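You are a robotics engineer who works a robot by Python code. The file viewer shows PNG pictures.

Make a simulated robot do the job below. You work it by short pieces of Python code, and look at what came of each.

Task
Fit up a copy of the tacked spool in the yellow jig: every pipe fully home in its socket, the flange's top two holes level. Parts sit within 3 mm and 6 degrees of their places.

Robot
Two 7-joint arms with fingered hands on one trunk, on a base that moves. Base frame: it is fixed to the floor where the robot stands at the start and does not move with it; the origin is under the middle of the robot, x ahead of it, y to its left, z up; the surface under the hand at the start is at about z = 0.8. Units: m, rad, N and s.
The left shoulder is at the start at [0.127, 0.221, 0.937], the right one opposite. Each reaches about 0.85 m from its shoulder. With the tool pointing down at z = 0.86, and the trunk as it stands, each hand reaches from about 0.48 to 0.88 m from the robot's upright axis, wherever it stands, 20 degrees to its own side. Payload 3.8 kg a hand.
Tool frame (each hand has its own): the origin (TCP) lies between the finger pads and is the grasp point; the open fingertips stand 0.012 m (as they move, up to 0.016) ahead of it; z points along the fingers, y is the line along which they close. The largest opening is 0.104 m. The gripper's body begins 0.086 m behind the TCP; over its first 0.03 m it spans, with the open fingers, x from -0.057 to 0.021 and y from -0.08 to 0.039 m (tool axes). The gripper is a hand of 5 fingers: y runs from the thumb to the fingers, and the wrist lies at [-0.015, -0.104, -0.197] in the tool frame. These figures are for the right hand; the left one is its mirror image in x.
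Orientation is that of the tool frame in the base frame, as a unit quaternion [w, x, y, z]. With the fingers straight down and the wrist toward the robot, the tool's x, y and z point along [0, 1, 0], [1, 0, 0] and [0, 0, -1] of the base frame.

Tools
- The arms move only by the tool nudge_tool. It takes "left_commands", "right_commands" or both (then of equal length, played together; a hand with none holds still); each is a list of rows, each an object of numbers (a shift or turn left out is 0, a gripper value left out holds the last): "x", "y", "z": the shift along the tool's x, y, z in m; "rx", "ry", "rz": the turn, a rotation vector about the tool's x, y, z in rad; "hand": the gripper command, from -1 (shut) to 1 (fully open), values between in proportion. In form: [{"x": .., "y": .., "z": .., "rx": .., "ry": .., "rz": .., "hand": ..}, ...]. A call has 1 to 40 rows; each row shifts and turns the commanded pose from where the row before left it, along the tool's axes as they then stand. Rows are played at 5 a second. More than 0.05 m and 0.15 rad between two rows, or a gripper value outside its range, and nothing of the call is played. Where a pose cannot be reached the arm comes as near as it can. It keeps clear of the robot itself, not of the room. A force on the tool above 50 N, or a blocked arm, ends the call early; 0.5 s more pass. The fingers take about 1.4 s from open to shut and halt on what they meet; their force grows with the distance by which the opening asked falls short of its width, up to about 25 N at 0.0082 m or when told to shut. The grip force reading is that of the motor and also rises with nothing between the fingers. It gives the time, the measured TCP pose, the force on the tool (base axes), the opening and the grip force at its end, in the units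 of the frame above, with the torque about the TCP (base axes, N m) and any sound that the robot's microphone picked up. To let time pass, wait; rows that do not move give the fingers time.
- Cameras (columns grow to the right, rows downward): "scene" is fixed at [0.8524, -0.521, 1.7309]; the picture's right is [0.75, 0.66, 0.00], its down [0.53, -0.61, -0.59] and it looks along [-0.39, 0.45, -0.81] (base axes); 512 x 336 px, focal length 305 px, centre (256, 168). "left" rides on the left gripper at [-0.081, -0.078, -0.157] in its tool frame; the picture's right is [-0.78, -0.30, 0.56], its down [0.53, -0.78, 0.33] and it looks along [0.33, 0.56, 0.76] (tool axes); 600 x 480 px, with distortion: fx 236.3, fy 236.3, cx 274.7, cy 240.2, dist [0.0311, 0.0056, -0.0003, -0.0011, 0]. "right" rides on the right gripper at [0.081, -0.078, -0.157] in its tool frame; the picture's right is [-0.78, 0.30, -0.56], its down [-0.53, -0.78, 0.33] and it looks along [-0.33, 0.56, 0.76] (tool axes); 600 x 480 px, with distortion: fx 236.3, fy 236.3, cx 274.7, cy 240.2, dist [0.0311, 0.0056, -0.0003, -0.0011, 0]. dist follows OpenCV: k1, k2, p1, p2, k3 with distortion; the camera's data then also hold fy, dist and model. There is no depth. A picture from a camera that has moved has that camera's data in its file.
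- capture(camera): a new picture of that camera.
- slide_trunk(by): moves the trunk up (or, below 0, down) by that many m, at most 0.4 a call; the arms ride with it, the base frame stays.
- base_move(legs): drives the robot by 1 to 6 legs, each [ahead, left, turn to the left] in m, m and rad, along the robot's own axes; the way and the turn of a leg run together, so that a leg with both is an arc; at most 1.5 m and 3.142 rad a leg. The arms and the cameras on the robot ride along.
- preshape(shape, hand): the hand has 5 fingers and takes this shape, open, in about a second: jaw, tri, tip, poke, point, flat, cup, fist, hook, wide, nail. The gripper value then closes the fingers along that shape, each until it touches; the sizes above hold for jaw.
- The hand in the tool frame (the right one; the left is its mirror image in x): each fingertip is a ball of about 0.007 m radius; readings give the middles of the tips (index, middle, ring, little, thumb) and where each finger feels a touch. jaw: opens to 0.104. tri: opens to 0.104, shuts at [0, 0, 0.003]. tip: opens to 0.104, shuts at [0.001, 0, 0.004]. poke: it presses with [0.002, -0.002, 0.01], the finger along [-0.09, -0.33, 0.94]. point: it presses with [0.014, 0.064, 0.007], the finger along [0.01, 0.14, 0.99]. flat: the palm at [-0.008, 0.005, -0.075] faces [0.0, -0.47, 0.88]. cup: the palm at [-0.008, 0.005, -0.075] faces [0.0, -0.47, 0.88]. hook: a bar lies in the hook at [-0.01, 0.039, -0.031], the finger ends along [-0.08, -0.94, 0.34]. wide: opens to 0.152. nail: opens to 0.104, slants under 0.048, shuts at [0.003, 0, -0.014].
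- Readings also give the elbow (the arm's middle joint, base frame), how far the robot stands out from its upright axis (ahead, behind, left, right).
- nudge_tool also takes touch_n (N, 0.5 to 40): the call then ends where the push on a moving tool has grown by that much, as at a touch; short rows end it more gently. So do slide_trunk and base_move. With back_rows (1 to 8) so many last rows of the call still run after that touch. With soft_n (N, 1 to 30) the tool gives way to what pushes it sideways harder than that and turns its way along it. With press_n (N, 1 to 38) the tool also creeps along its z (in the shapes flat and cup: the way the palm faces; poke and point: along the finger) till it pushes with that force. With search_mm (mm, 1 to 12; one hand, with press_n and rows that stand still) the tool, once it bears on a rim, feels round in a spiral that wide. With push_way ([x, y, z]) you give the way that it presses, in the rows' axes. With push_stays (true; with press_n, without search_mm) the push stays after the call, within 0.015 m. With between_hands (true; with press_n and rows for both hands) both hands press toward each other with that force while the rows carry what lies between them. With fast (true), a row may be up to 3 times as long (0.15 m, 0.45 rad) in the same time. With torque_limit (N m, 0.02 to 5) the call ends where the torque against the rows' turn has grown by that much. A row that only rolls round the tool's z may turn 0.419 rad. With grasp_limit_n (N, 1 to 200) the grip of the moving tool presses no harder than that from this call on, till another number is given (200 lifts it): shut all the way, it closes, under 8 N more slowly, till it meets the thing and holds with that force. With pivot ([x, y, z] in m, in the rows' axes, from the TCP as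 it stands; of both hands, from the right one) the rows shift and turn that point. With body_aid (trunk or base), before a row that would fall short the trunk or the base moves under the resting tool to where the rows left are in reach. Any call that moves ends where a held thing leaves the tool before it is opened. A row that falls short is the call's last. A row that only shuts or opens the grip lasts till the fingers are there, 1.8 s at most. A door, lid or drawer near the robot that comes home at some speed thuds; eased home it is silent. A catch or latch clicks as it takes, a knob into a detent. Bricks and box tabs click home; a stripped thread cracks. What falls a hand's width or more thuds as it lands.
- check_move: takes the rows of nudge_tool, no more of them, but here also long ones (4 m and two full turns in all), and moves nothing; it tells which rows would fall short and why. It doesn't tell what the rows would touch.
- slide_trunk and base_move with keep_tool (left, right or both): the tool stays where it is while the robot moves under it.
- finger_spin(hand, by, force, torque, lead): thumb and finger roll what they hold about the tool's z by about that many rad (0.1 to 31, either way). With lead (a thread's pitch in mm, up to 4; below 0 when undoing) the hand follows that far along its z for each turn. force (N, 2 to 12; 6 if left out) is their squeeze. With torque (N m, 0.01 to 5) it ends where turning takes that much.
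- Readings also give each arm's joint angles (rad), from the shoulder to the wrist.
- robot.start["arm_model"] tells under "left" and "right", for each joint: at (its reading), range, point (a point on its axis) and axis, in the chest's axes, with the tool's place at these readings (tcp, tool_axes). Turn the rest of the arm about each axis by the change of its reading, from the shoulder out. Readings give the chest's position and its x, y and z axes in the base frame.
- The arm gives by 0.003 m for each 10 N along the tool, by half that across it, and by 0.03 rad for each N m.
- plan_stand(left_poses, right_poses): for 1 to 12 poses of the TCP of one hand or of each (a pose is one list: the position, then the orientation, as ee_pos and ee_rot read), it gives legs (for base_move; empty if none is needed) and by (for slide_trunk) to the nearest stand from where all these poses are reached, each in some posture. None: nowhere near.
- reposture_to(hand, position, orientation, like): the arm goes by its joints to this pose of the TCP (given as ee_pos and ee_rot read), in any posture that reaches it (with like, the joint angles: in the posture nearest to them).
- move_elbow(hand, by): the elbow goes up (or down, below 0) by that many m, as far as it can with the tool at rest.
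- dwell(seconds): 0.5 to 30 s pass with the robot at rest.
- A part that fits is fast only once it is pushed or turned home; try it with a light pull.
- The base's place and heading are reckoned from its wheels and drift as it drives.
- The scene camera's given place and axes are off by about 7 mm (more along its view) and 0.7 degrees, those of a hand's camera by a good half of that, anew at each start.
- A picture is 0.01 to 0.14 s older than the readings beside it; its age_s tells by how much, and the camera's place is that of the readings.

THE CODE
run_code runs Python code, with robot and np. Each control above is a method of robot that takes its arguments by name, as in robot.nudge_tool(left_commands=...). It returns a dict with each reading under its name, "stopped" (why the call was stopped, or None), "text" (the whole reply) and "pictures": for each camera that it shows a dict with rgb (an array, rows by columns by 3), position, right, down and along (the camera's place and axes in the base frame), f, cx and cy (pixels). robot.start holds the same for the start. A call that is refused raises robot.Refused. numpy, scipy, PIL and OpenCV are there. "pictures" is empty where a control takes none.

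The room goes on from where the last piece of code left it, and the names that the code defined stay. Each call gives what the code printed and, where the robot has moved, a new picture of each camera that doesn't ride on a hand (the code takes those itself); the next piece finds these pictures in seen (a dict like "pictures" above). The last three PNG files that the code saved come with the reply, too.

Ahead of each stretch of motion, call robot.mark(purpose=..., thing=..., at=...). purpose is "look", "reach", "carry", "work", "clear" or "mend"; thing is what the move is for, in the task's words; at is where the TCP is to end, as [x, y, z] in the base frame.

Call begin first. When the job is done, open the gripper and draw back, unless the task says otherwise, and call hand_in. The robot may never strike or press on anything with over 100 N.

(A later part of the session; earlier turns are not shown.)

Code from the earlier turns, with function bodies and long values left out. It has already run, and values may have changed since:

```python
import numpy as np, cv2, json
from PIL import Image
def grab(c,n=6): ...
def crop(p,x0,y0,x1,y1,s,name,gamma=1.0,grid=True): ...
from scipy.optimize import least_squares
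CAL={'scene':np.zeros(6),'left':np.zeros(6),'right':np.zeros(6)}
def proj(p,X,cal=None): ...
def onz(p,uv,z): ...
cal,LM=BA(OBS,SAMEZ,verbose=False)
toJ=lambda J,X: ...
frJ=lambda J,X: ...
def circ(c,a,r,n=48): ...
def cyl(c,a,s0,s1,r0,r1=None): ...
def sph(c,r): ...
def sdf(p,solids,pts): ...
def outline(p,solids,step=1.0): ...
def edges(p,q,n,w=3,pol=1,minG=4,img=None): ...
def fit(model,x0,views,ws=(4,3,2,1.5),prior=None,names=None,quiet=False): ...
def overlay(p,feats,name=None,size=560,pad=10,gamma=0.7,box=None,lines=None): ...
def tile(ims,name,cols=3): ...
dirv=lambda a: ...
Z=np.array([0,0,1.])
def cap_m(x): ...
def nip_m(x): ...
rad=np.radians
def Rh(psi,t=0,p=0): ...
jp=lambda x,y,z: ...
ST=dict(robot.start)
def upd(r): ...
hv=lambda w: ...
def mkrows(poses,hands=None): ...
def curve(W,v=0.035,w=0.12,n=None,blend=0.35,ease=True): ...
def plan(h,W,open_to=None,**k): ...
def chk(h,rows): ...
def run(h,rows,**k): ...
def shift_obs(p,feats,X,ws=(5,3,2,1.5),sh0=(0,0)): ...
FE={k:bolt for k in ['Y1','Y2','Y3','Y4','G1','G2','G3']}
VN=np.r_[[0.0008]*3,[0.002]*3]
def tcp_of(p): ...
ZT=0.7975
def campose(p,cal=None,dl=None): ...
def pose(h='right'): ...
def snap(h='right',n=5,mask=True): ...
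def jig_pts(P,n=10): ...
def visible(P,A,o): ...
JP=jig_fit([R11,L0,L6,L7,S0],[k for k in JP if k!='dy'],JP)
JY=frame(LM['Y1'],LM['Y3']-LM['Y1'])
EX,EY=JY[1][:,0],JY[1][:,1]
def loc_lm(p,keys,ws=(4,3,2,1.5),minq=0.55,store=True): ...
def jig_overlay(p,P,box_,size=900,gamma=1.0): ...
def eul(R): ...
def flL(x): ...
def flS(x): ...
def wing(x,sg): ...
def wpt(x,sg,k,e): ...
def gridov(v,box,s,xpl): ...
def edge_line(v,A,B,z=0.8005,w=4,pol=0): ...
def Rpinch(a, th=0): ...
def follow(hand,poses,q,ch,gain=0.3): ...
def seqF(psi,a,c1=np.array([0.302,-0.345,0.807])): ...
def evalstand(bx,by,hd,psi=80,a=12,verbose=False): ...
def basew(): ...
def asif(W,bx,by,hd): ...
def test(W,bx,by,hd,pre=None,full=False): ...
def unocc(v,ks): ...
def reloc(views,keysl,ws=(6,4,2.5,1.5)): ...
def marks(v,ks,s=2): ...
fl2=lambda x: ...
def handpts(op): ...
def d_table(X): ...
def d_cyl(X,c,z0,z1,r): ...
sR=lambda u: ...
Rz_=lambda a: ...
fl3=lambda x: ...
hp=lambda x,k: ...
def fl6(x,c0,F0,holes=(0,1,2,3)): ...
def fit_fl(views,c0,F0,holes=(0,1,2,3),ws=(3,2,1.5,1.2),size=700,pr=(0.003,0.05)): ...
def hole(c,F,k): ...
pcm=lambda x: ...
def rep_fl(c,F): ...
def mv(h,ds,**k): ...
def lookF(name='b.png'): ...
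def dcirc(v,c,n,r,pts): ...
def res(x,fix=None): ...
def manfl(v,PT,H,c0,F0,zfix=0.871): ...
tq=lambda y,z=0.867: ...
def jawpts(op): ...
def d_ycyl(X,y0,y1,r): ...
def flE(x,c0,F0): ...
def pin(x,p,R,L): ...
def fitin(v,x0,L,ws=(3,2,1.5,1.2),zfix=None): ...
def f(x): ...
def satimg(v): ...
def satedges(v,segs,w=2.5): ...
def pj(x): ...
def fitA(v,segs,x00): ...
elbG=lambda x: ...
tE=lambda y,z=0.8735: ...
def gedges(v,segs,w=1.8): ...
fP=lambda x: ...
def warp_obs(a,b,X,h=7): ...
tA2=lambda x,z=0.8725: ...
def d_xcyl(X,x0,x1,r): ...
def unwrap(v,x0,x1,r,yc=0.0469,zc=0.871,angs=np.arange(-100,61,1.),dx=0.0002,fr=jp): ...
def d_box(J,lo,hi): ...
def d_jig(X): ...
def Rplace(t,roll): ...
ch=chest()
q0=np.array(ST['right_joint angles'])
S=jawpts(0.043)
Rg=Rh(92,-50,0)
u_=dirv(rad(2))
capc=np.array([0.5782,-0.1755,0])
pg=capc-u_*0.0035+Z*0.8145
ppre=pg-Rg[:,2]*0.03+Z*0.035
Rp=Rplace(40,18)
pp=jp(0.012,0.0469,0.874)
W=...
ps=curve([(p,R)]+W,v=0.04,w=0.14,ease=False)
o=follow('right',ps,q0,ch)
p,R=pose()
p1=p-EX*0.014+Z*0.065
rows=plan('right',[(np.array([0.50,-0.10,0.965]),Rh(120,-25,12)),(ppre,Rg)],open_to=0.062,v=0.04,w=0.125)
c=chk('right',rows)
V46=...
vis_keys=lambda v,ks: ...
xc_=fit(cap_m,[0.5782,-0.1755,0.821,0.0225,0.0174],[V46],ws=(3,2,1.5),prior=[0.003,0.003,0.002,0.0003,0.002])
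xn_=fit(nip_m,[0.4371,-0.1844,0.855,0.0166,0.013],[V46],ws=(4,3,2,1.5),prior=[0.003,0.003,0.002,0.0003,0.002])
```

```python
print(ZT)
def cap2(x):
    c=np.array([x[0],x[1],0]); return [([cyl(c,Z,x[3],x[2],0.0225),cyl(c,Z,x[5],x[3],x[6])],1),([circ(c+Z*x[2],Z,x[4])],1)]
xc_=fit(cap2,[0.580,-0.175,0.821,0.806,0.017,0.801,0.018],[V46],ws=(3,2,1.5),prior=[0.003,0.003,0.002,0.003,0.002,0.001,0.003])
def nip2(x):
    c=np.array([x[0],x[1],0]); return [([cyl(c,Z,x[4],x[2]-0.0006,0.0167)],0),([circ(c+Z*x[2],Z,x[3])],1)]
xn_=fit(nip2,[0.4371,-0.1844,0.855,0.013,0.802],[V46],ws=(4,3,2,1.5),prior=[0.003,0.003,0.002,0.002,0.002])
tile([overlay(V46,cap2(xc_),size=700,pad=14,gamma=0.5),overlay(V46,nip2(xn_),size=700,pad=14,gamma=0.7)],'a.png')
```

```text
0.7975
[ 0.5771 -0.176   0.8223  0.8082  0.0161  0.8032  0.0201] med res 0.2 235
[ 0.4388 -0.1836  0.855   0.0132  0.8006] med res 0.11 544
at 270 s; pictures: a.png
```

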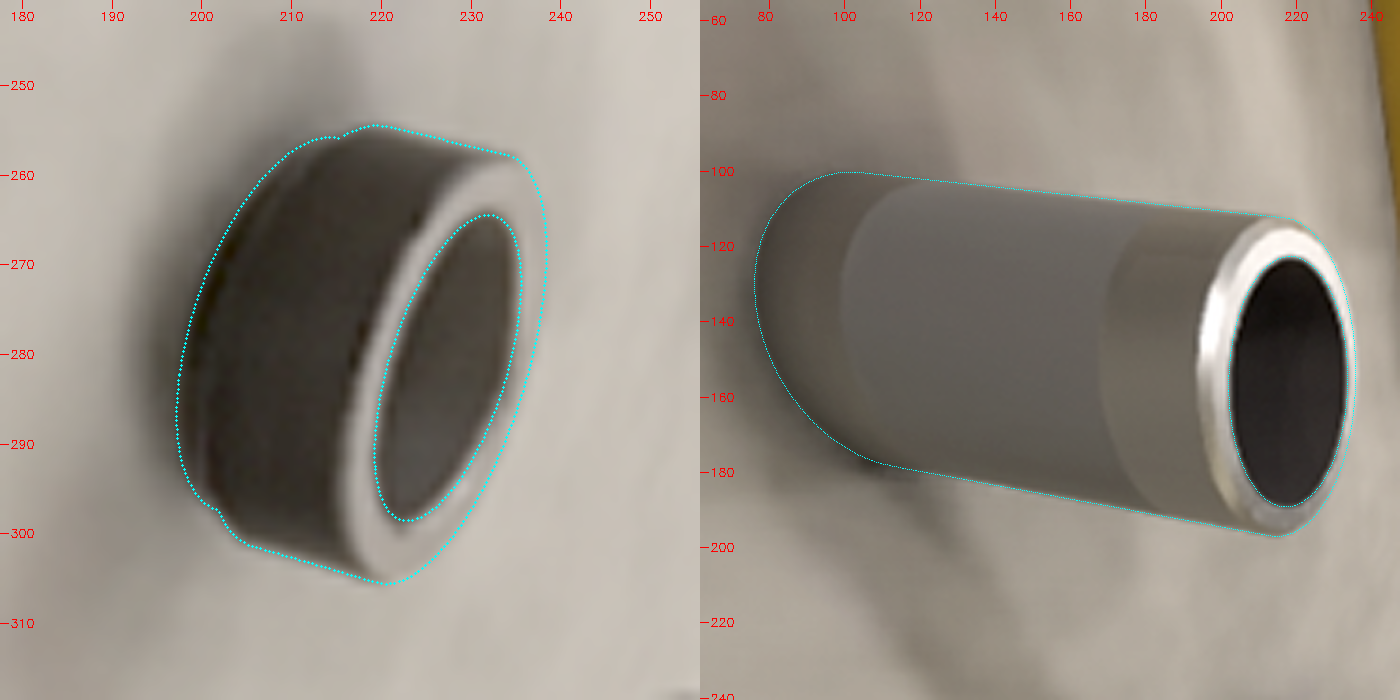

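```python
capc=np.array([0.5793,-0.1750,0]); Rg=Rh(92,-49,0)
pg=capc-u_*0.0043+Z*0.8152
rows=plan('right',[(pg+Z*0.022-u_*0.003,Rg),(pg+Z*0.0035,Rg)],v=0.02)
r=run('right',rows,touch_n=5)
V47=snap('right',5)
xc_=fit(cap2,[0.579,-0.175,0.8215,0.807,0.0165,0.801,0.02],[V47],ws=(3,2,1.5),prior=[0.003,0.003,0.002,0.003,0.002,0.001,0.003])
p,R=pose(); tips=p+np.array(ST['right_fingertips'])@R.T; print(tips, eul(R))
tile([overlay(V47,cap2(xc_)+[([sph(t,0.007)],0) for t in tips[[0,1,4]]],size=750,box=(215,215,335,350),gamma=0.5),crop(V47,215,215,335,350,6.25,None,0.5)],'a.png')
```

```text
t 273.1 stop: None | right [ 0.5754 -0.1744  0.8182] J [ 0.2403 -0.1428  0.8182] open 0.0615 grip 0.1 F [-0.4, -0.5, -0.1] M [-0.03, -0.01, -0.02] q [1.597, 1.758, -1.812, 1.663, 2.744, -0.513, -2.536]
    right joints allow a turn about the tool's z of: [0.698, -2.618]
[ 0.575  -0.1774  0.8212  0.8067  0.0147  0.7999  0.0172] med res 0.19 194
[[ 0.5739 -0.1366  0.8105]
 [ 0.585  -0.1359  0.823 ]
 [ 0.5916 -0.1348  0.8386]
 [ 0.5933 -0.1335  0.8589]
 [ 0.5787 -0.2133  0.816 ]] [ 91.8 -49.    0.2]
at 273 s; pictures: scene, a.png
```

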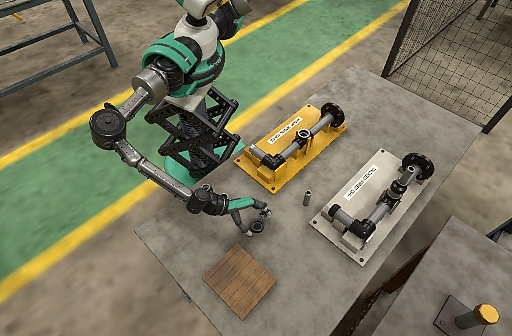

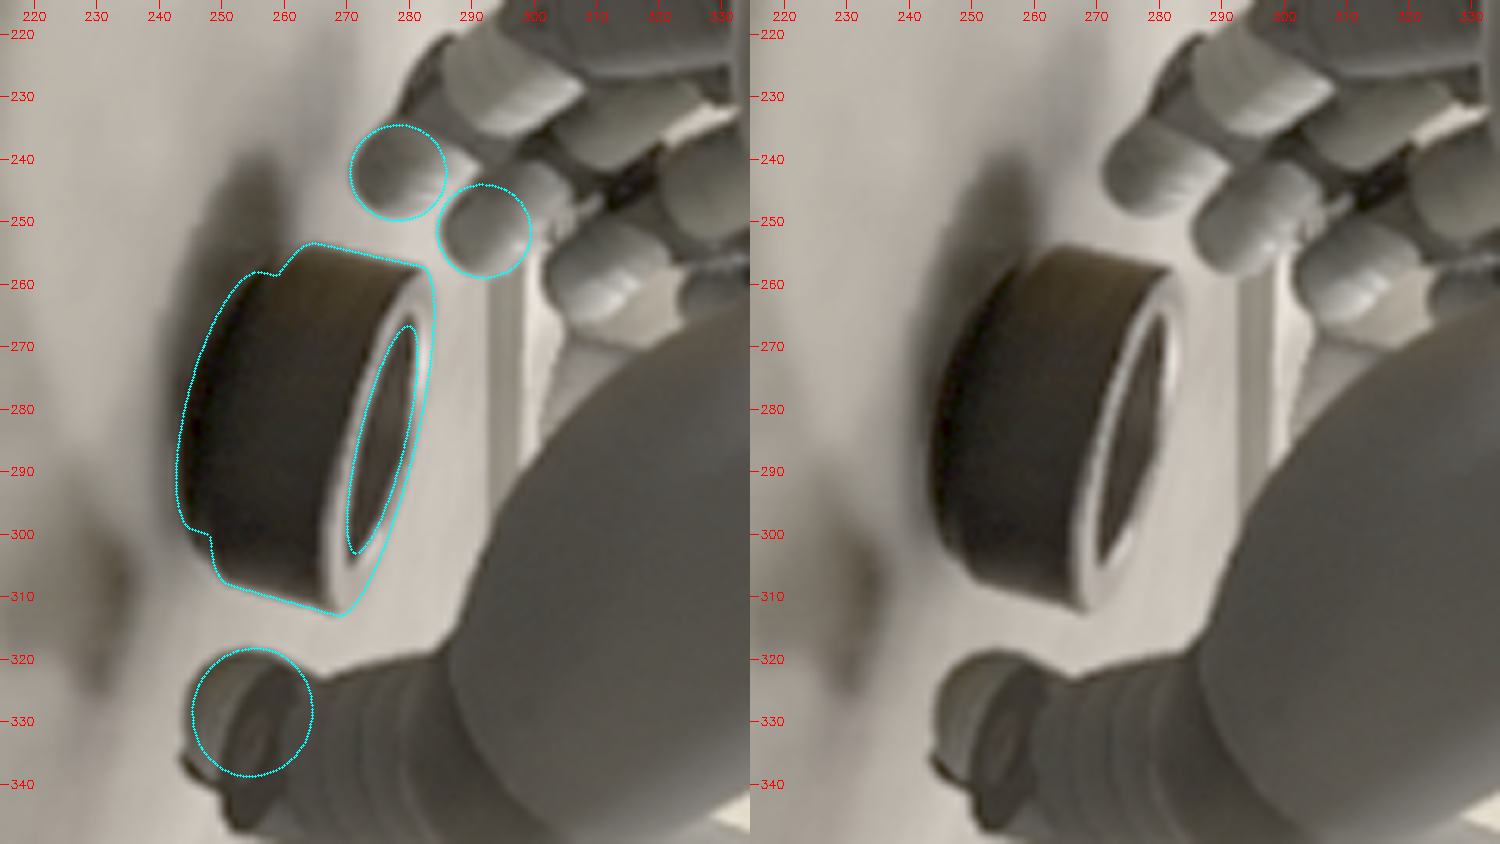

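```python
p,R=pose()
tg=np.array([0.5748,-0.1752,0.8150])
rows=mkrows([(p,R),((p+tg)/2,Rg),(tg,Rg),(tg,Rg)],[None,hv(0.054),None])
r=run('right',rows)
print(ST['right_fingertips'])
```

```text
t 274.2 stop: None | right [ 0.5733 -0.1745  0.8155] J [ 0.2382 -0.1431  0.8155] open 0.0529 grip 0.0 F [-0.4, 0.6, 0.0] M [0.01, 0.03, 0.0] q [1.66, 1.761, -1.864, 1.656, 2.73, -0.536, -2.529]
    right joints allow a turn about the tool's z of: [0.698, -2.793]
[[0.0059, 0.0334, 0.0042], [-0.0114, 0.0342, 0.004], [-0.0271, 0.0351, -0.0005], [-0.0428, 0.0347, -0.0119], [0.0007, -0.0345, 0.0028]]
at 274 s; pictures: scene
```

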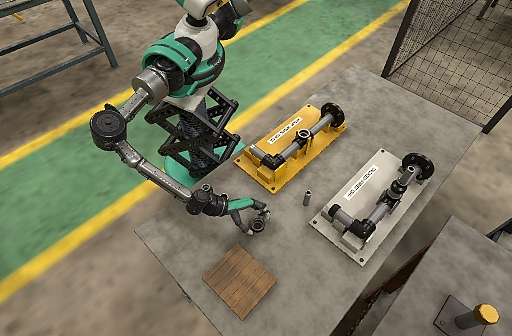

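```python
V48=snap('right',5)
def cap3(x):
    c=np.array([x[0],x[1],0]); return [([cyl(c,Z,x[2]-0.0147,x[2],0.0228),cyl(c,Z,x[2]-0.0205,x[2]-0.0147,0.0195)],1)]
V48['mask']=np.zeros((480,600),bool)
xc_=fit(cap3,[0.579,-0.175,0.8215],[V48],ws=(3,2,1.5),prior=[0.002,0.002,0.002])
p,R=pose(); tips=p+np.array(ST['right_fingertips'])@R.T; print(tips, eul(R))
tile([overlay(V48,cap3(xc_)+[([sph(t,0.007)],0) for t in tips[[0,1,4]]],size=750,box=(215,215,335,350),gamma=0.5),crop(V48,215,215,335,350,6.25,None,0.5)],'a.png')
```

```text
[ 0.5815 -0.1722  0.8199] med res 0.36 145
[[ 0.5713 -0.1411  0.8085]
 [ 0.5825 -0.14    0.8216]
 [ 0.5895 -0.1389  0.8364]
 [ 0.5913 -0.1393  0.8557]
 [ 0.5763 -0.2089  0.813 ]] [ 91.9 -48.7  -0.4]
at 274 s; pictures: a.png
```

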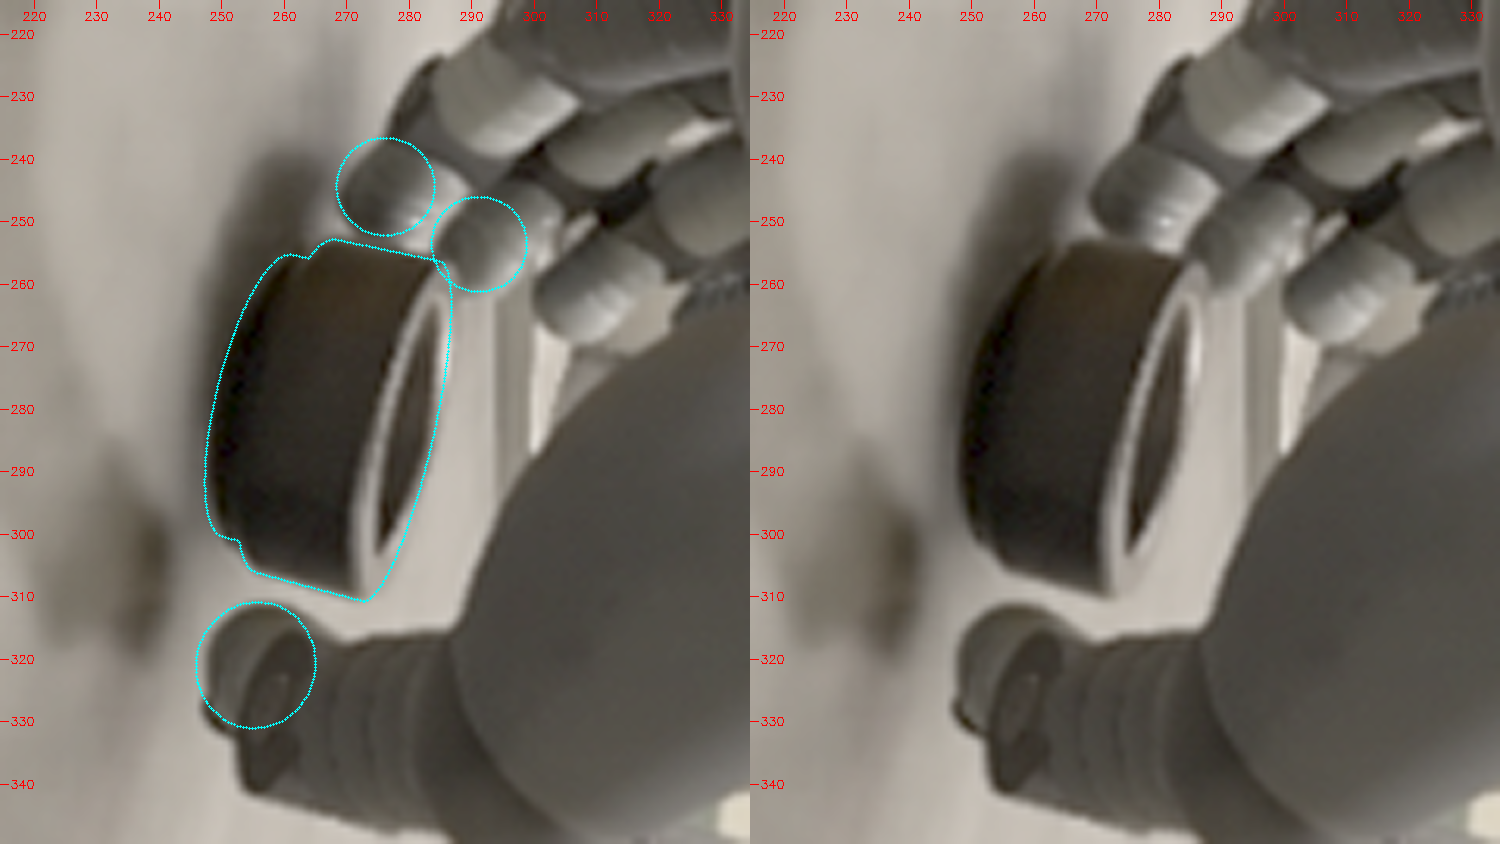

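```python
p,R=pose(); tg=p+np.array([0.0018,0,-0.0018])
rows=mkrows([(p,R),(tg,R),(tg,R),(tg,R),(tg,R),(tg,R)],[None,None,hv(0.036),None,None])
r=run('right',rows)
V49=snap('right',5)
p,R=pose(); tips=p+np.array(ST['right_fingertips'])@R.T; print(tips, eul(R), ST['right_fingertips'])
crop(V49,215,215,335,350,6.25,'a.png',0.5);
```

```text
t 276.7 stop: None | right [ 0.5756 -0.1749  0.8146] J [ 0.2405 -0.1433  0.8146] open 0.0378 grip 6.5 F [0.8, 1.2, 4.2] M [0.05, 0.0, 0.0] q [1.663, 1.752, -1.873, 1.646, 2.745, -0.534, -2.541]
    left_mean force: [-0.1, 0.01, 0.13]
    right_mean force: [0.02, 0.75, 2.27]
    right_touch: [[0.0079, 0.0258, 0.0074], [-0.0091, 0.0234, 0.0023], -, -, [0.0003, -0.0207, 0.0037]]
    right joints allow a turn about the tool's z of: [0.698, -2.793]
[[ 0.575  -0.1467  0.808 ]
 [ 0.5849 -0.148   0.8201]
 [ 0.5929 -0.1534  0.8357]
 [ 0.5942 -0.1515  0.855 ]
 [ 0.5791 -0.2025  0.8123]] [ 91.4 -48.8  -0.9] [[0.0049, 0.0281, 0.0049], [-0.0107, 0.0266, 0.0043], [-0.0276, 0.0211, -0.0002], [-0.043, 0.0231, -0.0118], [-0.0001, -0.0277, 0.0032]]
at 277 s; pictures: scene, a.png
```

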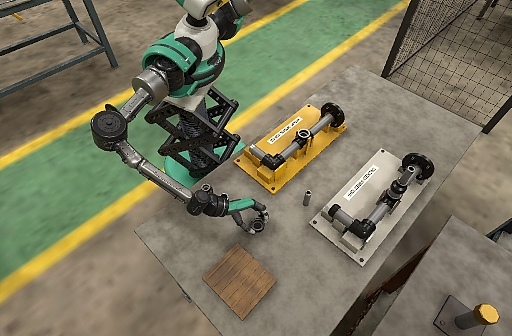

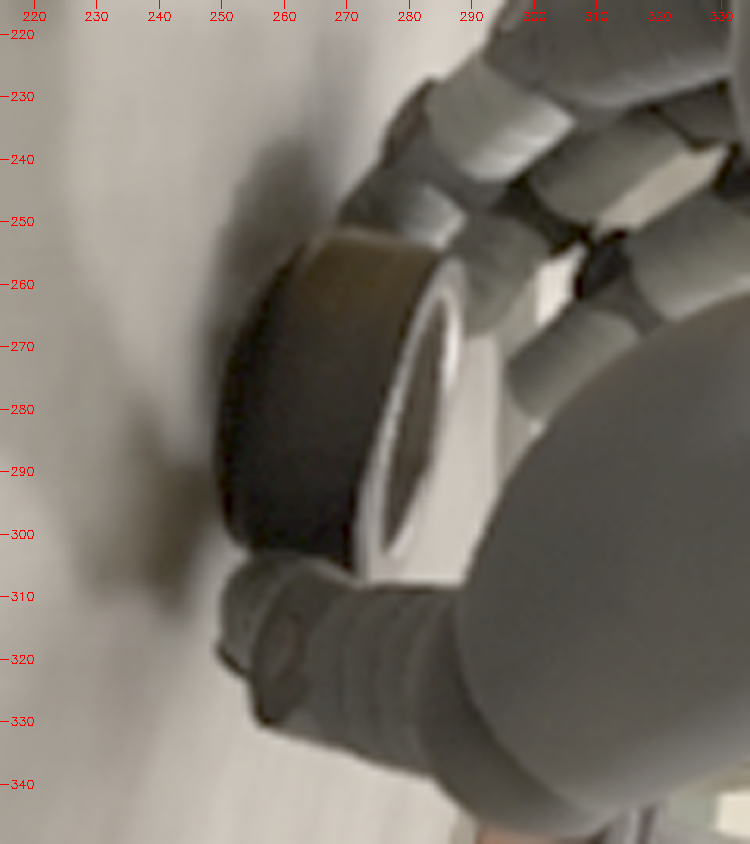

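```python
p,R=pose(); pg_true=(p.copy(),R.copy())
robot.mark(purpose='carry',thing='cap',at=list(map(float,jp(0.034,0.0469,0.875))))
r=run('right',plan('right',[(p+Z*0.035,R)],v=0.012))
V50=snap('right',5)
print(ST['right_fingertips'])
tile([crop(V49,215,215,335,350,6.25,None,0.5),crop(V50,215,215,335,350,6.25,None,0.5)],'a.png')
```

```text
t 278.2 stop: None | right [ 0.5756 -0.1744  0.8496] J [ 0.2405 -0.1428  0.8496] open 0.0379 grip 7.2 F [-0.3, 0.2, -1.5] M [0.0, 0.0, 0.02] q [1.634, 1.796, -1.745, 1.696, 2.601, -0.574, -2.368]
    right_touch: [[0.0061, 0.0229, 0.0036], [-0.0097, 0.0218, 0.0014], -, -, [0.0009, -0.0217, 0.0034]]
    right joints allow a turn about the tool's z of: [1.222, -2.443]
[[0.0068, 0.0282, 0.0042], [-0.0107, 0.0266, 0.0043], [-0.0276, 0.0211, -0.0002], [-0.043, 0.0231, -0.0118], [0.0014, -0.0268, 0.003]]
at 278 s; pictures: scene, a.png
```

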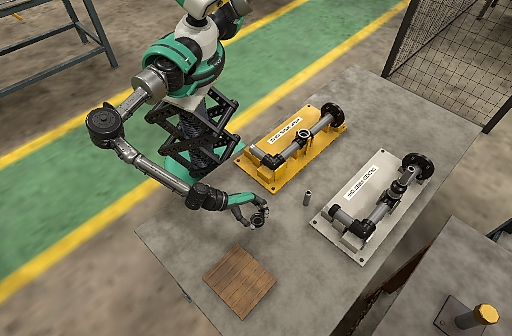

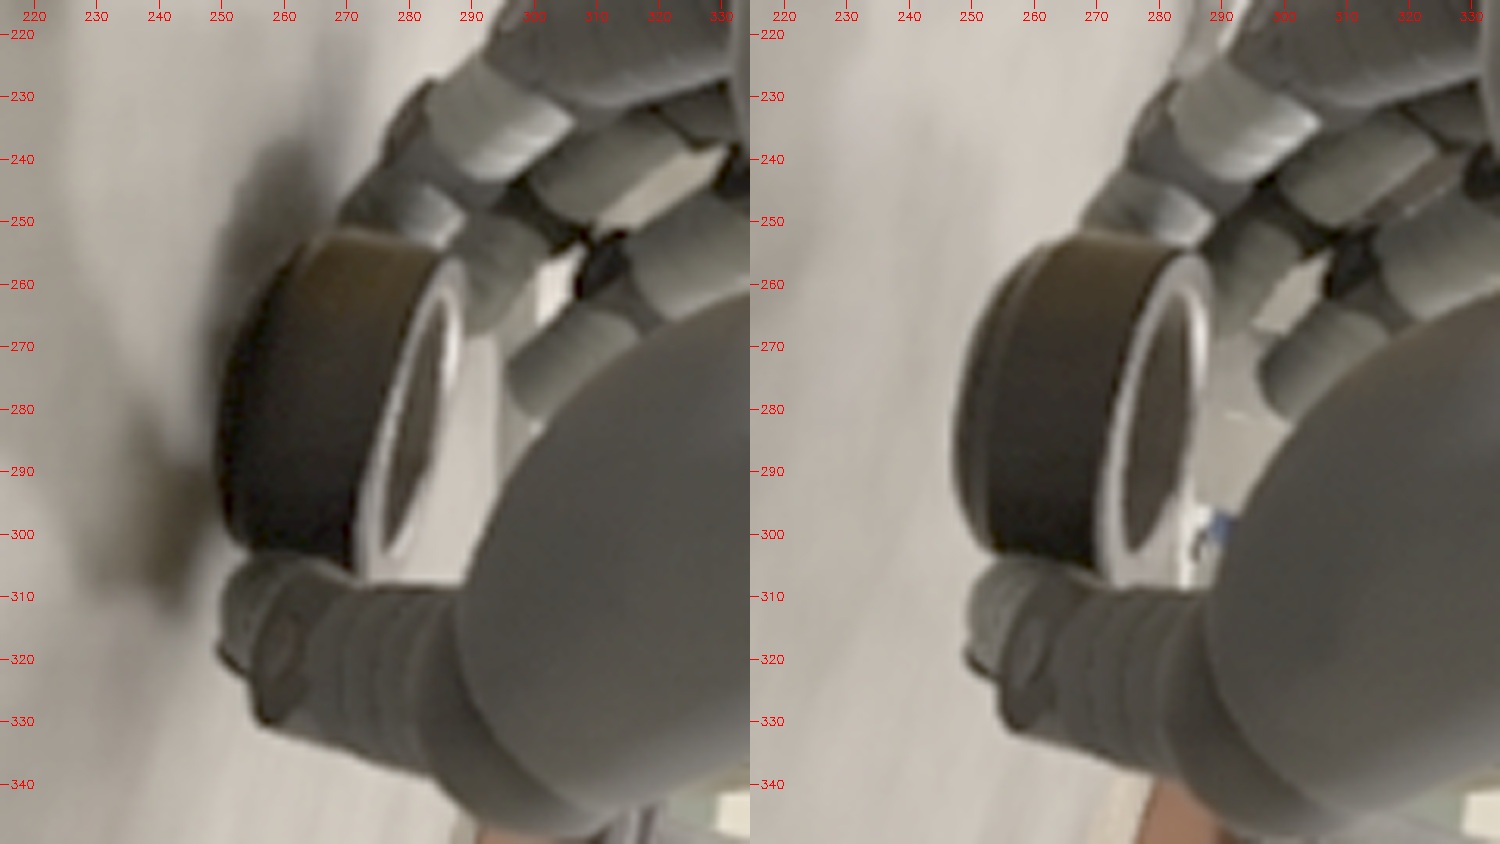

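```python
def capT(v,x,geo):
    """x: mouth centre (tool) xyz, theta, beta (rad); returns world centre, axis"""
    p,R=tcp_of(v); th,be=x[3],x[4]
    a=np.array([-np.sin(th)*np.cos(be),np.sin(be),-np.cos(th)*np.cos(be)])
    return p+R@x[:3],R@a
GEO=np.array([0.0226,0.0222,0.0165,0.0147,0.0205,0.0185,0.0])
def cap_feats(v,x,geo=None):
    g=GEO if geo is None else geo; c,a=capT(v,x,g)
    return dict(body=[cyl(c,a,-g[3],-0.0004,g[0]),cyl(c,a,-g[4],-g[3],g[5],0.0205)],rim=[circ(c,a,g[1])],bore=[circ(c-a*g[6],a,g[2])])
def cap_edges(v,x,w,mask=None):
    F=cap_feats(v,x); c,a=capT(v,x,GEO); E={}
    c2=proj(v,c); d=proj(v,c+a*0.005)-c2; d/=np.linalg.norm(d); s=np.array([-d[1],d[0]])
    q,n=outline(v,F['rim'],0.7); k=(n@d<-0.25); E['rim']=edges(v,q[k],n[k],w,-1)
    q,n=outline(v,F['bore'],0.7); E['bore']=edges(v,q,n,w,1)
    q,n=outline(v,F['body'],0.7); k=(n@d<0.3)
    if mask is not None: k&=mask(q)
    E['body']=edges(v,q[k],n[k],w,0)
    return E
def fit_cap(v,x0,mask=None,prior=(0.003,0.001,0.003,0.2,0.2),ws=(2.5,1.5,1.2),use=('rim','bore','body')):
    x0=np.array(x0,float); x=x0.copy()
    for w in ws:
        E=cap_edges(v,x,w,mask)
        f=lambda x:np.concatenate([sdf(v,cap_feats(v,x)[k],E[k]) for k in use]+[(x-x0)/np.array(prior)*0.5])
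        s=least_squares(f,x,loss='cauchy',f_scale=0.4,x_scale=[1e-3]*3+[0.03]*2); x=s.x
    print(np.round(x[:3],4),'theta,beta',np.round(np.degrees(x[3:]),1),'res',round(float(np.median(np.abs(s.fun))),2),{k:len(E[k]) for k in E}); return x,E
def capov(v,x,box_=(235,235,305,325),size=600):
    F=cap_feats(v,x); return overlay(v,[(F[k],0) for k in F],size=size,box=box_,gamma=0.5)
def to_tool(v,c,a):
    p,R=tcp_of(v); ct=R.T@(c-p); at=R.T@a; return np.r_[ct,np.arctan2(-at[0],-at[2]),np.arcsin(at[1])]
x48=to_tool(V48,np.array([0.5793,-0.1745,0.8205]),Z); print(x48[:3],np.degrees(x48[3:]))
x47=to_tool(V47,np.array([0.5793,-0.1745,0.8205]),Z)
# calibrate apparent geometry on the two upright views
E48=cap_edges(V48,x48,2); E47=cap_edges(V47,x47,2)
def f(z):
    g=GEO.copy(); g[1:]=z[6:12]; r=[]
    for v,x,E,dz in ((V48,x48,E48,z[:3]),(V47,x47,E47,z[3:6])):
        xx=x.copy(); xx[:3]+=dz; F=cap_feats(v,xx,g); r+=[sdf(v,F[k],E[k]) for k in E]
    return np.concatenate(r+[z[:6]/0.001,(z[6:]-GEO[1:])/0.001])
s=least_squares(f,np.r_[np.zeros(6),GEO[1:]],loss='cauchy',f_scale=0.4,x_scale=1e-3); print(np.round(s.x,4)); GEO[1:]=s.x[6:]
mk=lambda q:(q[:,1]<301)&((q[:,1]>256)|(q[:,0]<266))
xa,_=fit_cap(V48,x48); xb,_=fit_cap(V49,to_tool(V49,np.array([0.5793,-0.1745,0.8205]),Z),mk); x50,E50=fit_cap(V50,xb-np.r_[0,0,0,0.08,0],mk)
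tile([capov(V48,xa,size=480),capov(V49,xb,size=480),capov(V50,x50,size=480)],'a.png')
```

```text
[-0.007   0.0007  0.001 ] [48.7913  0.359 ]
[ 0.0001  0.0007 -0.0017  0.0017 -0.0023 -0.0029  0.0215  0.0151  0.0148  0.0216  0.0173  0.0001]
[-0.0068  0.0014 -0.0007] theta,beta [49.1  0.4] res 0.12 {'rim': 78, 'bore': 111, 'body': 135}
[-0.0061  0.0003 -0.0034] theta,beta [49.3  1. ] res 0.18 {'rim': 70, 'bore': 109, 'body': 66}
[-0.0048  0.0003 -0.0041] theta,beta [44.4  1. ] res 0.1 {'rim': 82, 'bore': 109, 'body': 74}
at 278 s; pictures: a.png
```

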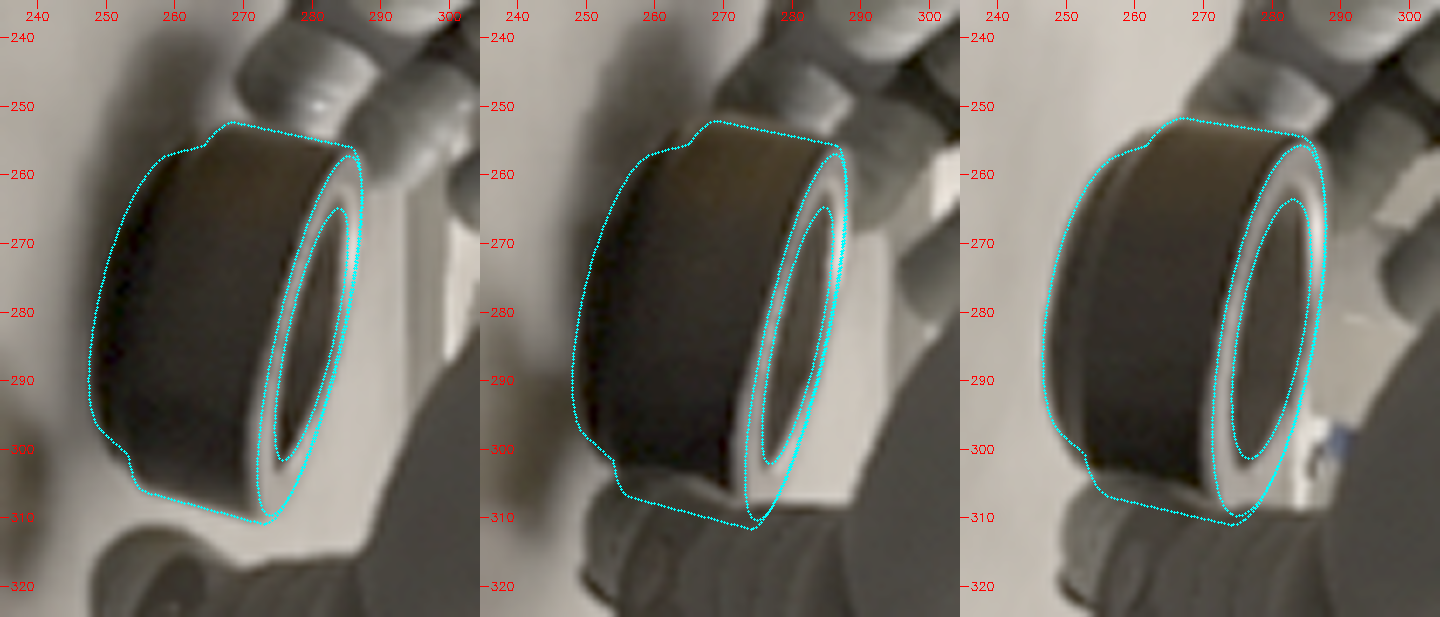

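```python
Rp=Rplace(39,18); pp=jp(0.008,0.0475,0.8725)
p,R=pose()
W=[(p+np.array([-0.01,0.005,0.05]),Rh(91,-42,0)),(np.array([0.47,-0.08,0.95]),Rh(88,-5,-5)),(pp+Z*0.06+EX*0.005,Rplace(37,17)),(pp+Z*0.042,Rp)]
rows=plan('right',W,v=0.03,w=0.09)
c=chk('right',rows)
if 'every row' in c['text']:
    r=run('right',rows)
    V51=snap('right',5); print(ST['right_fingertips'],eul(pose()[1]),eul(Rp))
    Image.fromarray(cv2.resize(V51['rgb'],None,fx=1.8,fy=1.8,interpolation=cv2.INTER_CUBIC)).save('a.png')
    L51=snap('left',5); Image.fromarray(cv2.resize(L51['rgb'],None,fx=1.8,fy=1.8,interpolation=cv2.INTER_CUBIC)).save('b.png')
```

```text
CHECK 20 every row is in reach
right fingertips at the last pose, as now bent (base frame): [[0.351, 0.058, 0.921], [0.365, 0.059, 0.911], [0.379, 0.055, 0.902], [0.399, 0.055, 0.902], [0.352, 0.006, 0.902]]
t 282.7 stop: None | right [0.3546 0.0309 0.9117] J [0.0063 0.0473 0.9117] open 0.0384 grip 7.4 F [0.4, -1.3, -2.0] M [-0.02, 0.03, -0.01] q [1.323, 1.491, -1.333, 1.812, 2.669, -1.344, -0.976]
    right_touch: [[0.0052, 0.0223, 0.0044], [-0.0085, 0.0218, 0.0024], -, -, [0.0007, -0.0219, 0.0031]]
    right joints allow a turn about the tool's z of: [4.014, -1.222]
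[[0.0051, 0.0269, 0.0045], [-0.0109, 0.0262, 0.0036], [-0.0276, 0.0211, -0.0002], [-0.043, 0.0231, -0.0118], [0.0004, -0.0274, 0.0031]] [100.1  36.5 -22.7] [100.2  36.8 -22.7]
at 283 s; pictures: scene, a.png, b.png
```

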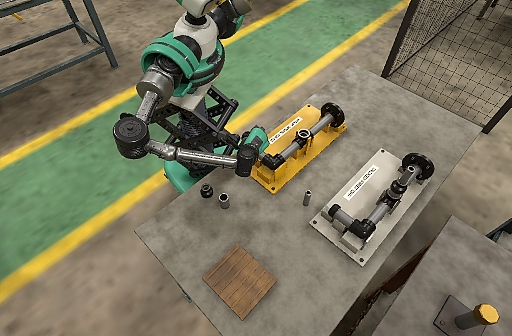

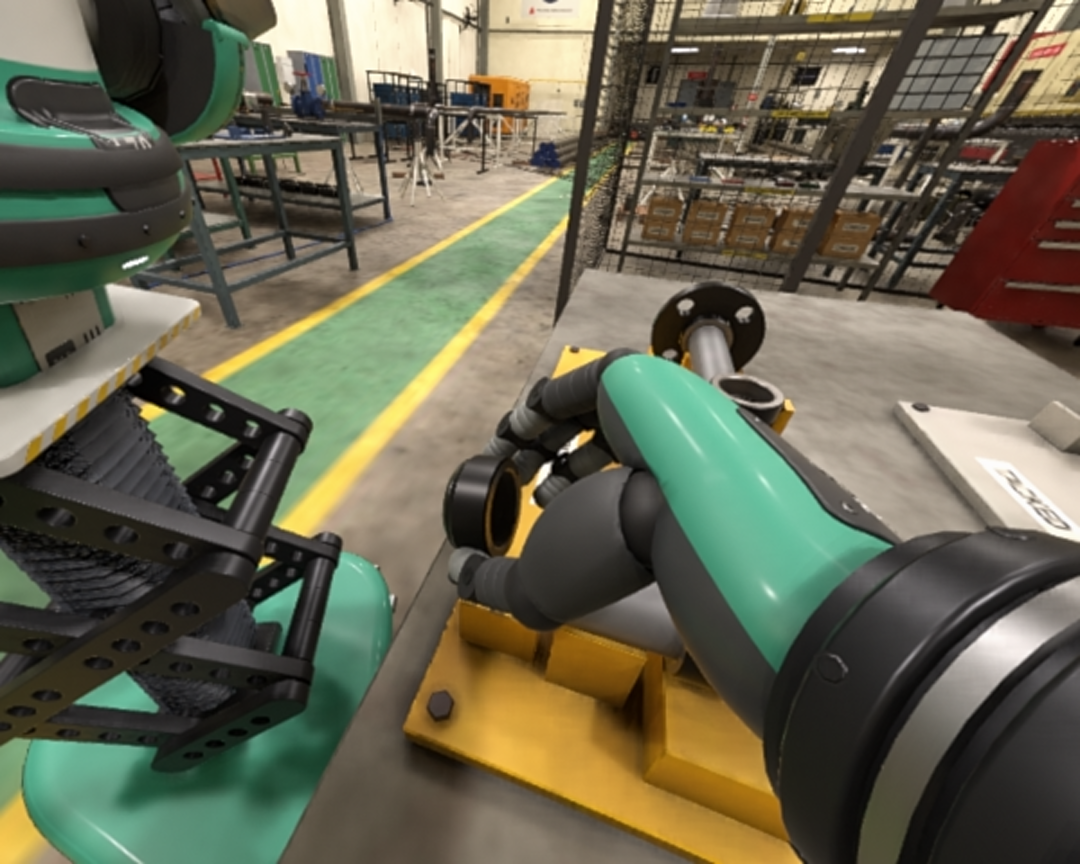

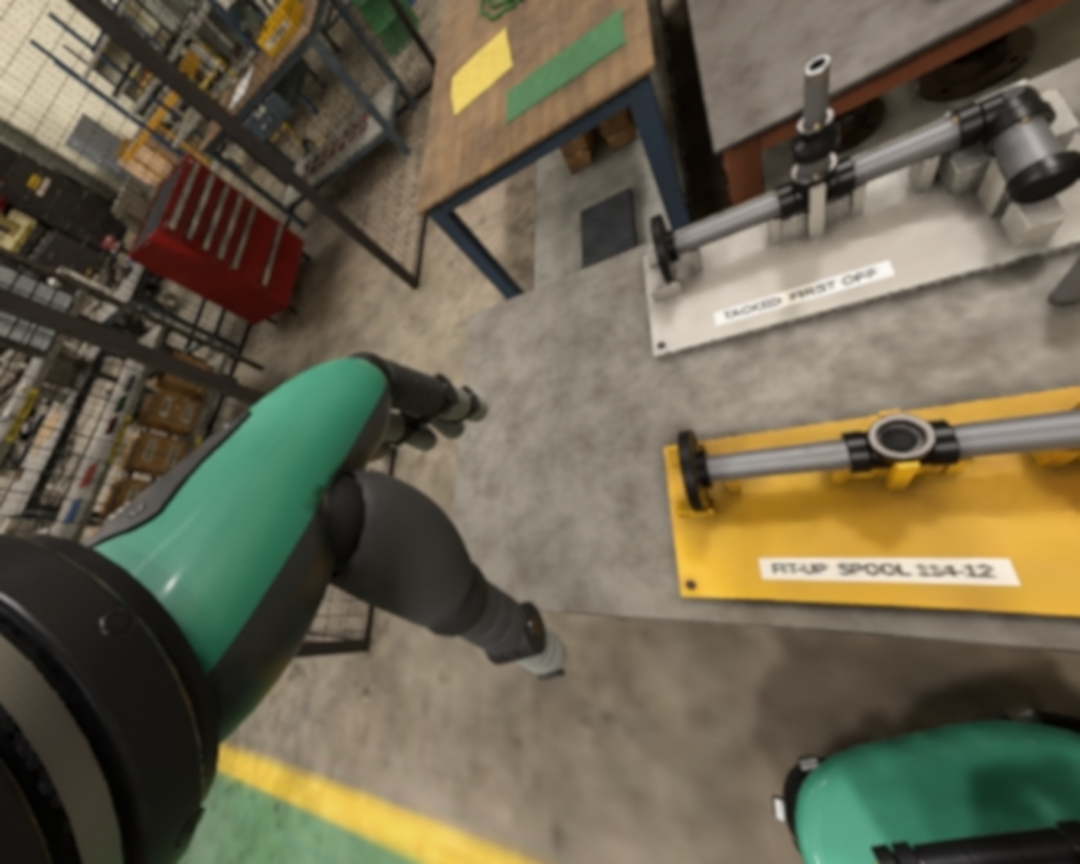

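```python
print([(k,np.round(proj(V51,LM[k]))) for k in ['Y1','Y2','Y3','G1','G2','G3']])
loc_lm(V51,['Y1','Y3'],store=False); dl51=V51['dl'].copy(); V51['dl']=np.zeros(6)
GEO0=GEO.copy()
def cap_edges(v,x,w,mask=None):
    F=cap_feats(v,x); c,a=capT(v,x,GEO); E={}
    c2=proj(v,c); d=proj(v,c+a*0.005)-c2; d/=np.linalg.norm(d)
    q,n=outline(v,F['rim'],0.7); k=(n@d<-0.25); E['rim']=edges(v,q[k],n[k],w,-1)
    q,n=outline(v,F['bore'],0.7); E['bore']=edges(v,q,n,w,1)
    q,n=outline(v,F['body'],0.7); k=(n@d<0.3)|v.get('full',False)
    if mask is not None: k&=mask(q)
    E['body']=edges(v,q[k],n[k],w,0)
    return E
V51['full']=True
x51,E51=fit_cap(V51,x50+np.r_[0,0,0,-0.06,0],mk,ws=(3,2,1.5,1.2))
tile([capov(V51,x51,size=620),crop(V51,235,235,305,325,620/70,None,0.5)],'a.png')
c,a=capT(V51,x51,GEO); print(toJ(JY,c),a@JY[1])
```

```text
[('Y1', array([246., 391.])), ('Y2', array([486., 489.])), ('Y3', array([319., 194.])), ('G1', array([1213.,  855.])), ('G2', array([10785.,  5546.])), ('G3', array([512., 225.]))]
loc [ 0.0008 -0.      0.0003 -0.0003  0.001  -0.0002] [('Y1', [0.2, -0.1]), ('Y3', [0.0, 0.2])]
[-0.0034 -0.001  -0.0064] theta,beta [38.7  1. ] res 0.17 {'rim': 82, 'bore': 60, 'body': 135}
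[0.0134 0.0444 0.9139] [ 0.9759 -0.052   0.2117]
at 283 s; pictures: a.png
```

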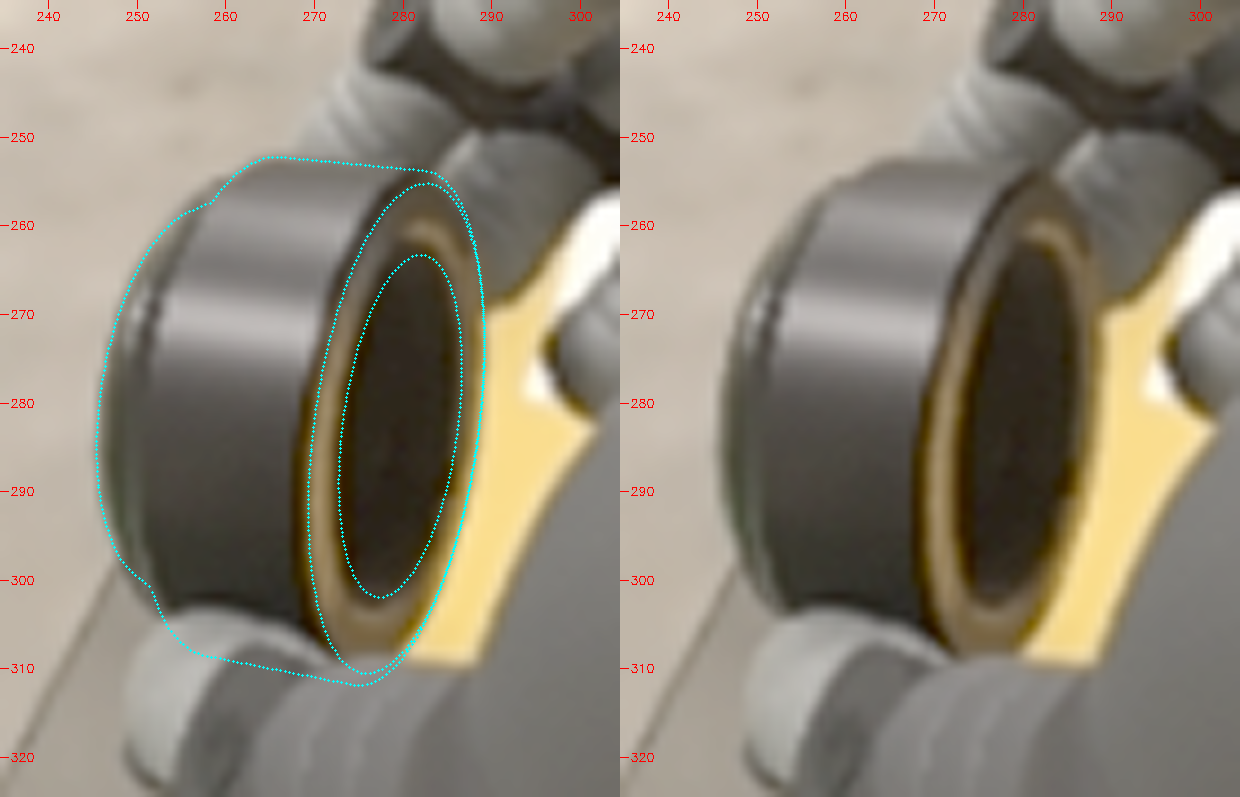

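```python
def loc_jig(v,keys,extra_mask=None,ws=(2,1.5,1.2),sel=None,VN_=None):
    v['dl']=np.zeros(6); VN_=VN if VN_ is None else VN_
    O=[]
    for k in keys:
        r=shift_obs(v,FE[k](LM[k]),LM[k],(4,3,2,1.5))
        if r is not None and r[2]>0.5: O.append((k,r[0]))
    A,T=jig_pts(JP,16); o=toJ(JY,campose(v)[0]); ok=visible(JP,A,o); A,T=A[ok],T[ok]
    if sel is not None: k=sel(A); A,T=A[k],T[k]
    Aw=frJ(JY,A); Bw=frJ(JY,A+T/np.linalg.norm(T,axis=1,keepdims=True)*0.001)
    for w in ws:
        q=proj(v,Aw); t=proj(v,Bw)-q; t/=np.linalg.norm(t,axis=1,keepdims=True); n=np.c_[t[:,1],-t[:,0]]
        ok=(q[:,0]>4)&(q[:,0]<595)&(q[:,1]>4)&(q[:,1]<475); qi=np.clip(np.round(q).astype(int),0,[599,479]); ok&=~v['mask'][qi[:,1],qi[:,0]]
        if extra_mask is not None: ok&=extra_mask(q)
        I=[];E=[]
        for i in np.where(ok)[0]:
            e=edges(v,q[i:i+1],n[i:i+1],w,0,minG=7)
            if len(e): I.append(i);E.append(e[0])
        I=np.array(I);E=np.array(E)
        f=lambda d:np.concatenate([((proj({**v,'dl':d},Aw[I])-E)*n[I]).sum(1)/1.0]+[(proj({**v,'dl':d},LM[k])-uv)/0.3 for k,uv in O]+[d/VN_])
        s=least_squares(f,v['dl'],x_scale=1e-3,loss='cauchy',f_scale=0.6); v['dl']=s.x
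    print('dl',np.round(s.x,4),len(I),'res',np.round(np.median(np.abs(s.fun[:len(I)])),2)); return v
def tcp_true(v):
    # hand pose consistent with the camera pose corrected by dl
    o0,R0=campose(v,dl=np.zeros(6)); o1,R1=campose(v); p,R=tcp_of({**v,'dl':np.zeros(6)}); D=R1@R0.T
    return o1+D@(p-o0),D@R
loc_jig(V51,['Y1','Y3','G3'],extra_mask=lambda q:(q[:,1]>340))
Image.fromarray(jig_overlay(V51,JP,(210,300,450,480),1100,0.8)).save('a.png')
pt,Rt=tcp_true(V51); print(toJ(JY,pt),toJ(JY,pose()[0]))
HG=np.array([0.0025,0.0002,0.0047]); print('hinge',toJ(JY,pt+Rt@HG),'mouth',toJ(JY,pt+Rt@np.array([-0.0047,0.0002,-0.004])))
print(VN,CAL['right'])
```

```text
dl [ 0.0009 -0.0025 -0.0008 -0.0059 -0.0007 -0.0011] 131 res 0.3
[0.0074 0.0465 0.9132] [0.0063 0.0473 0.9117]
hinge [0.0025 0.0473 0.9112] mouth [0.0135 0.0466 0.9134]
[0.0008 0.0008 0.0008 0.002  0.002  0.002 ] [ 0.0001  0.0007 -0.0008 -0.0088 -0.0004 -0.0033]
at 283 s; pictures: a.png
```

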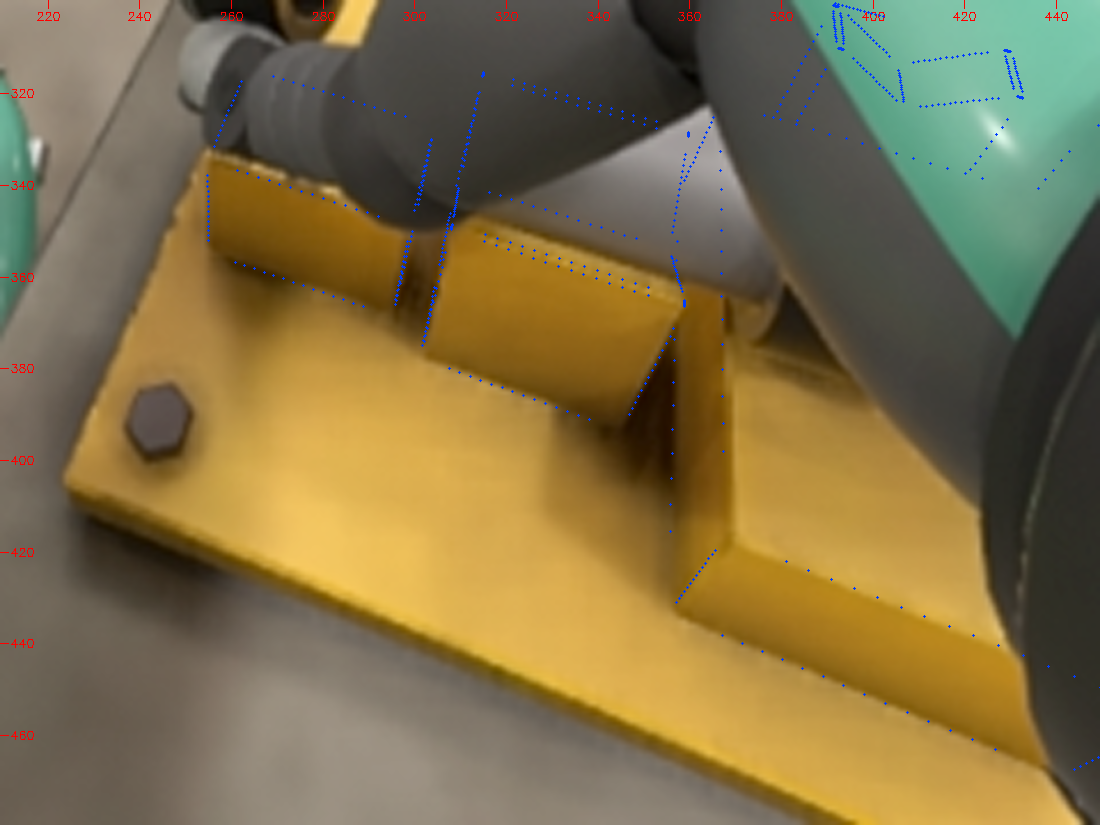

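```python
p,R=pose()
tg=p+EX*0.006+EY*(-0.0005)-Z*0.0375
rows=plan('right',[(p+EX*0.001+EY*0.001-Z*0.028,Rp),(tg,Rp)],v=0.012)
r=run('right',rows,touch_n=4)
V52=snap('right',5); print(ST['right_fingertips'])
V52['full']=False
x52,E52=fit_cap(V52,[-0.0047,0.0002,-0.004,rad(39.5),0.01],mk,ws=(2,1.5,1.2),prior=(0.002,0.0003,0.002,0.2,0.2))
c,a=capT(V52,x52,GEO); print(toJ(JY,c),a@JY[1])
PA=lambda x=0.070,y=0.0469,z=0.871:[([cyl(jp(x,y,z),EX,-0.0416,0.0416,0.0167)],0),([circ(jp(x-0.0416,y,z),EX,0.0167)],0)]
F=cap_feats(V52,x52)
tile([overlay(V52,[(F[k],0) for k in F]+PA(),size=750,box=(230,225,340,360),gamma=0.6),crop(V52,230,225,340,360,750/110,None,0.6)],'a.png')
```

```text
t 284.9 stop: None | right [0.3619 0.0306 0.8748] J [0.0136 0.0474 0.8748] open 0.0369 grip 6.4 F [0.1, 0.3, -3.6] M [-0.01, -0.01, 0.03] q [1.265, 1.44, -1.36, 1.745, 2.653, -1.325, -1.056]
    right_touch: [[0.005, 0.0218, 0.004], [-0.0098, 0.0212, 0.0017], -, -, [0.0, -0.0222, 0.0029]]
    right joints allow a turn about the tool's z of: [4.014, -1.222]
[[0.0051, 0.0269, 0.0045], [-0.0109, 0.0262, 0.0036], [-0.0276, 0.0211, -0.0002], [-0.043, 0.0231, -0.0118], [-0.0013, -0.0273, 0.0028]]
[-0.0031 -0.001  -0.0072] theta,beta [39.2 -0.1] res 0.16 {'rim': 78, 'bore': 45, 'body': 81}
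[0.0208 0.0438 0.8775] [ 0.9778 -0.0681  0.198 ]
at 285 s; pictures: scene, a.png
```

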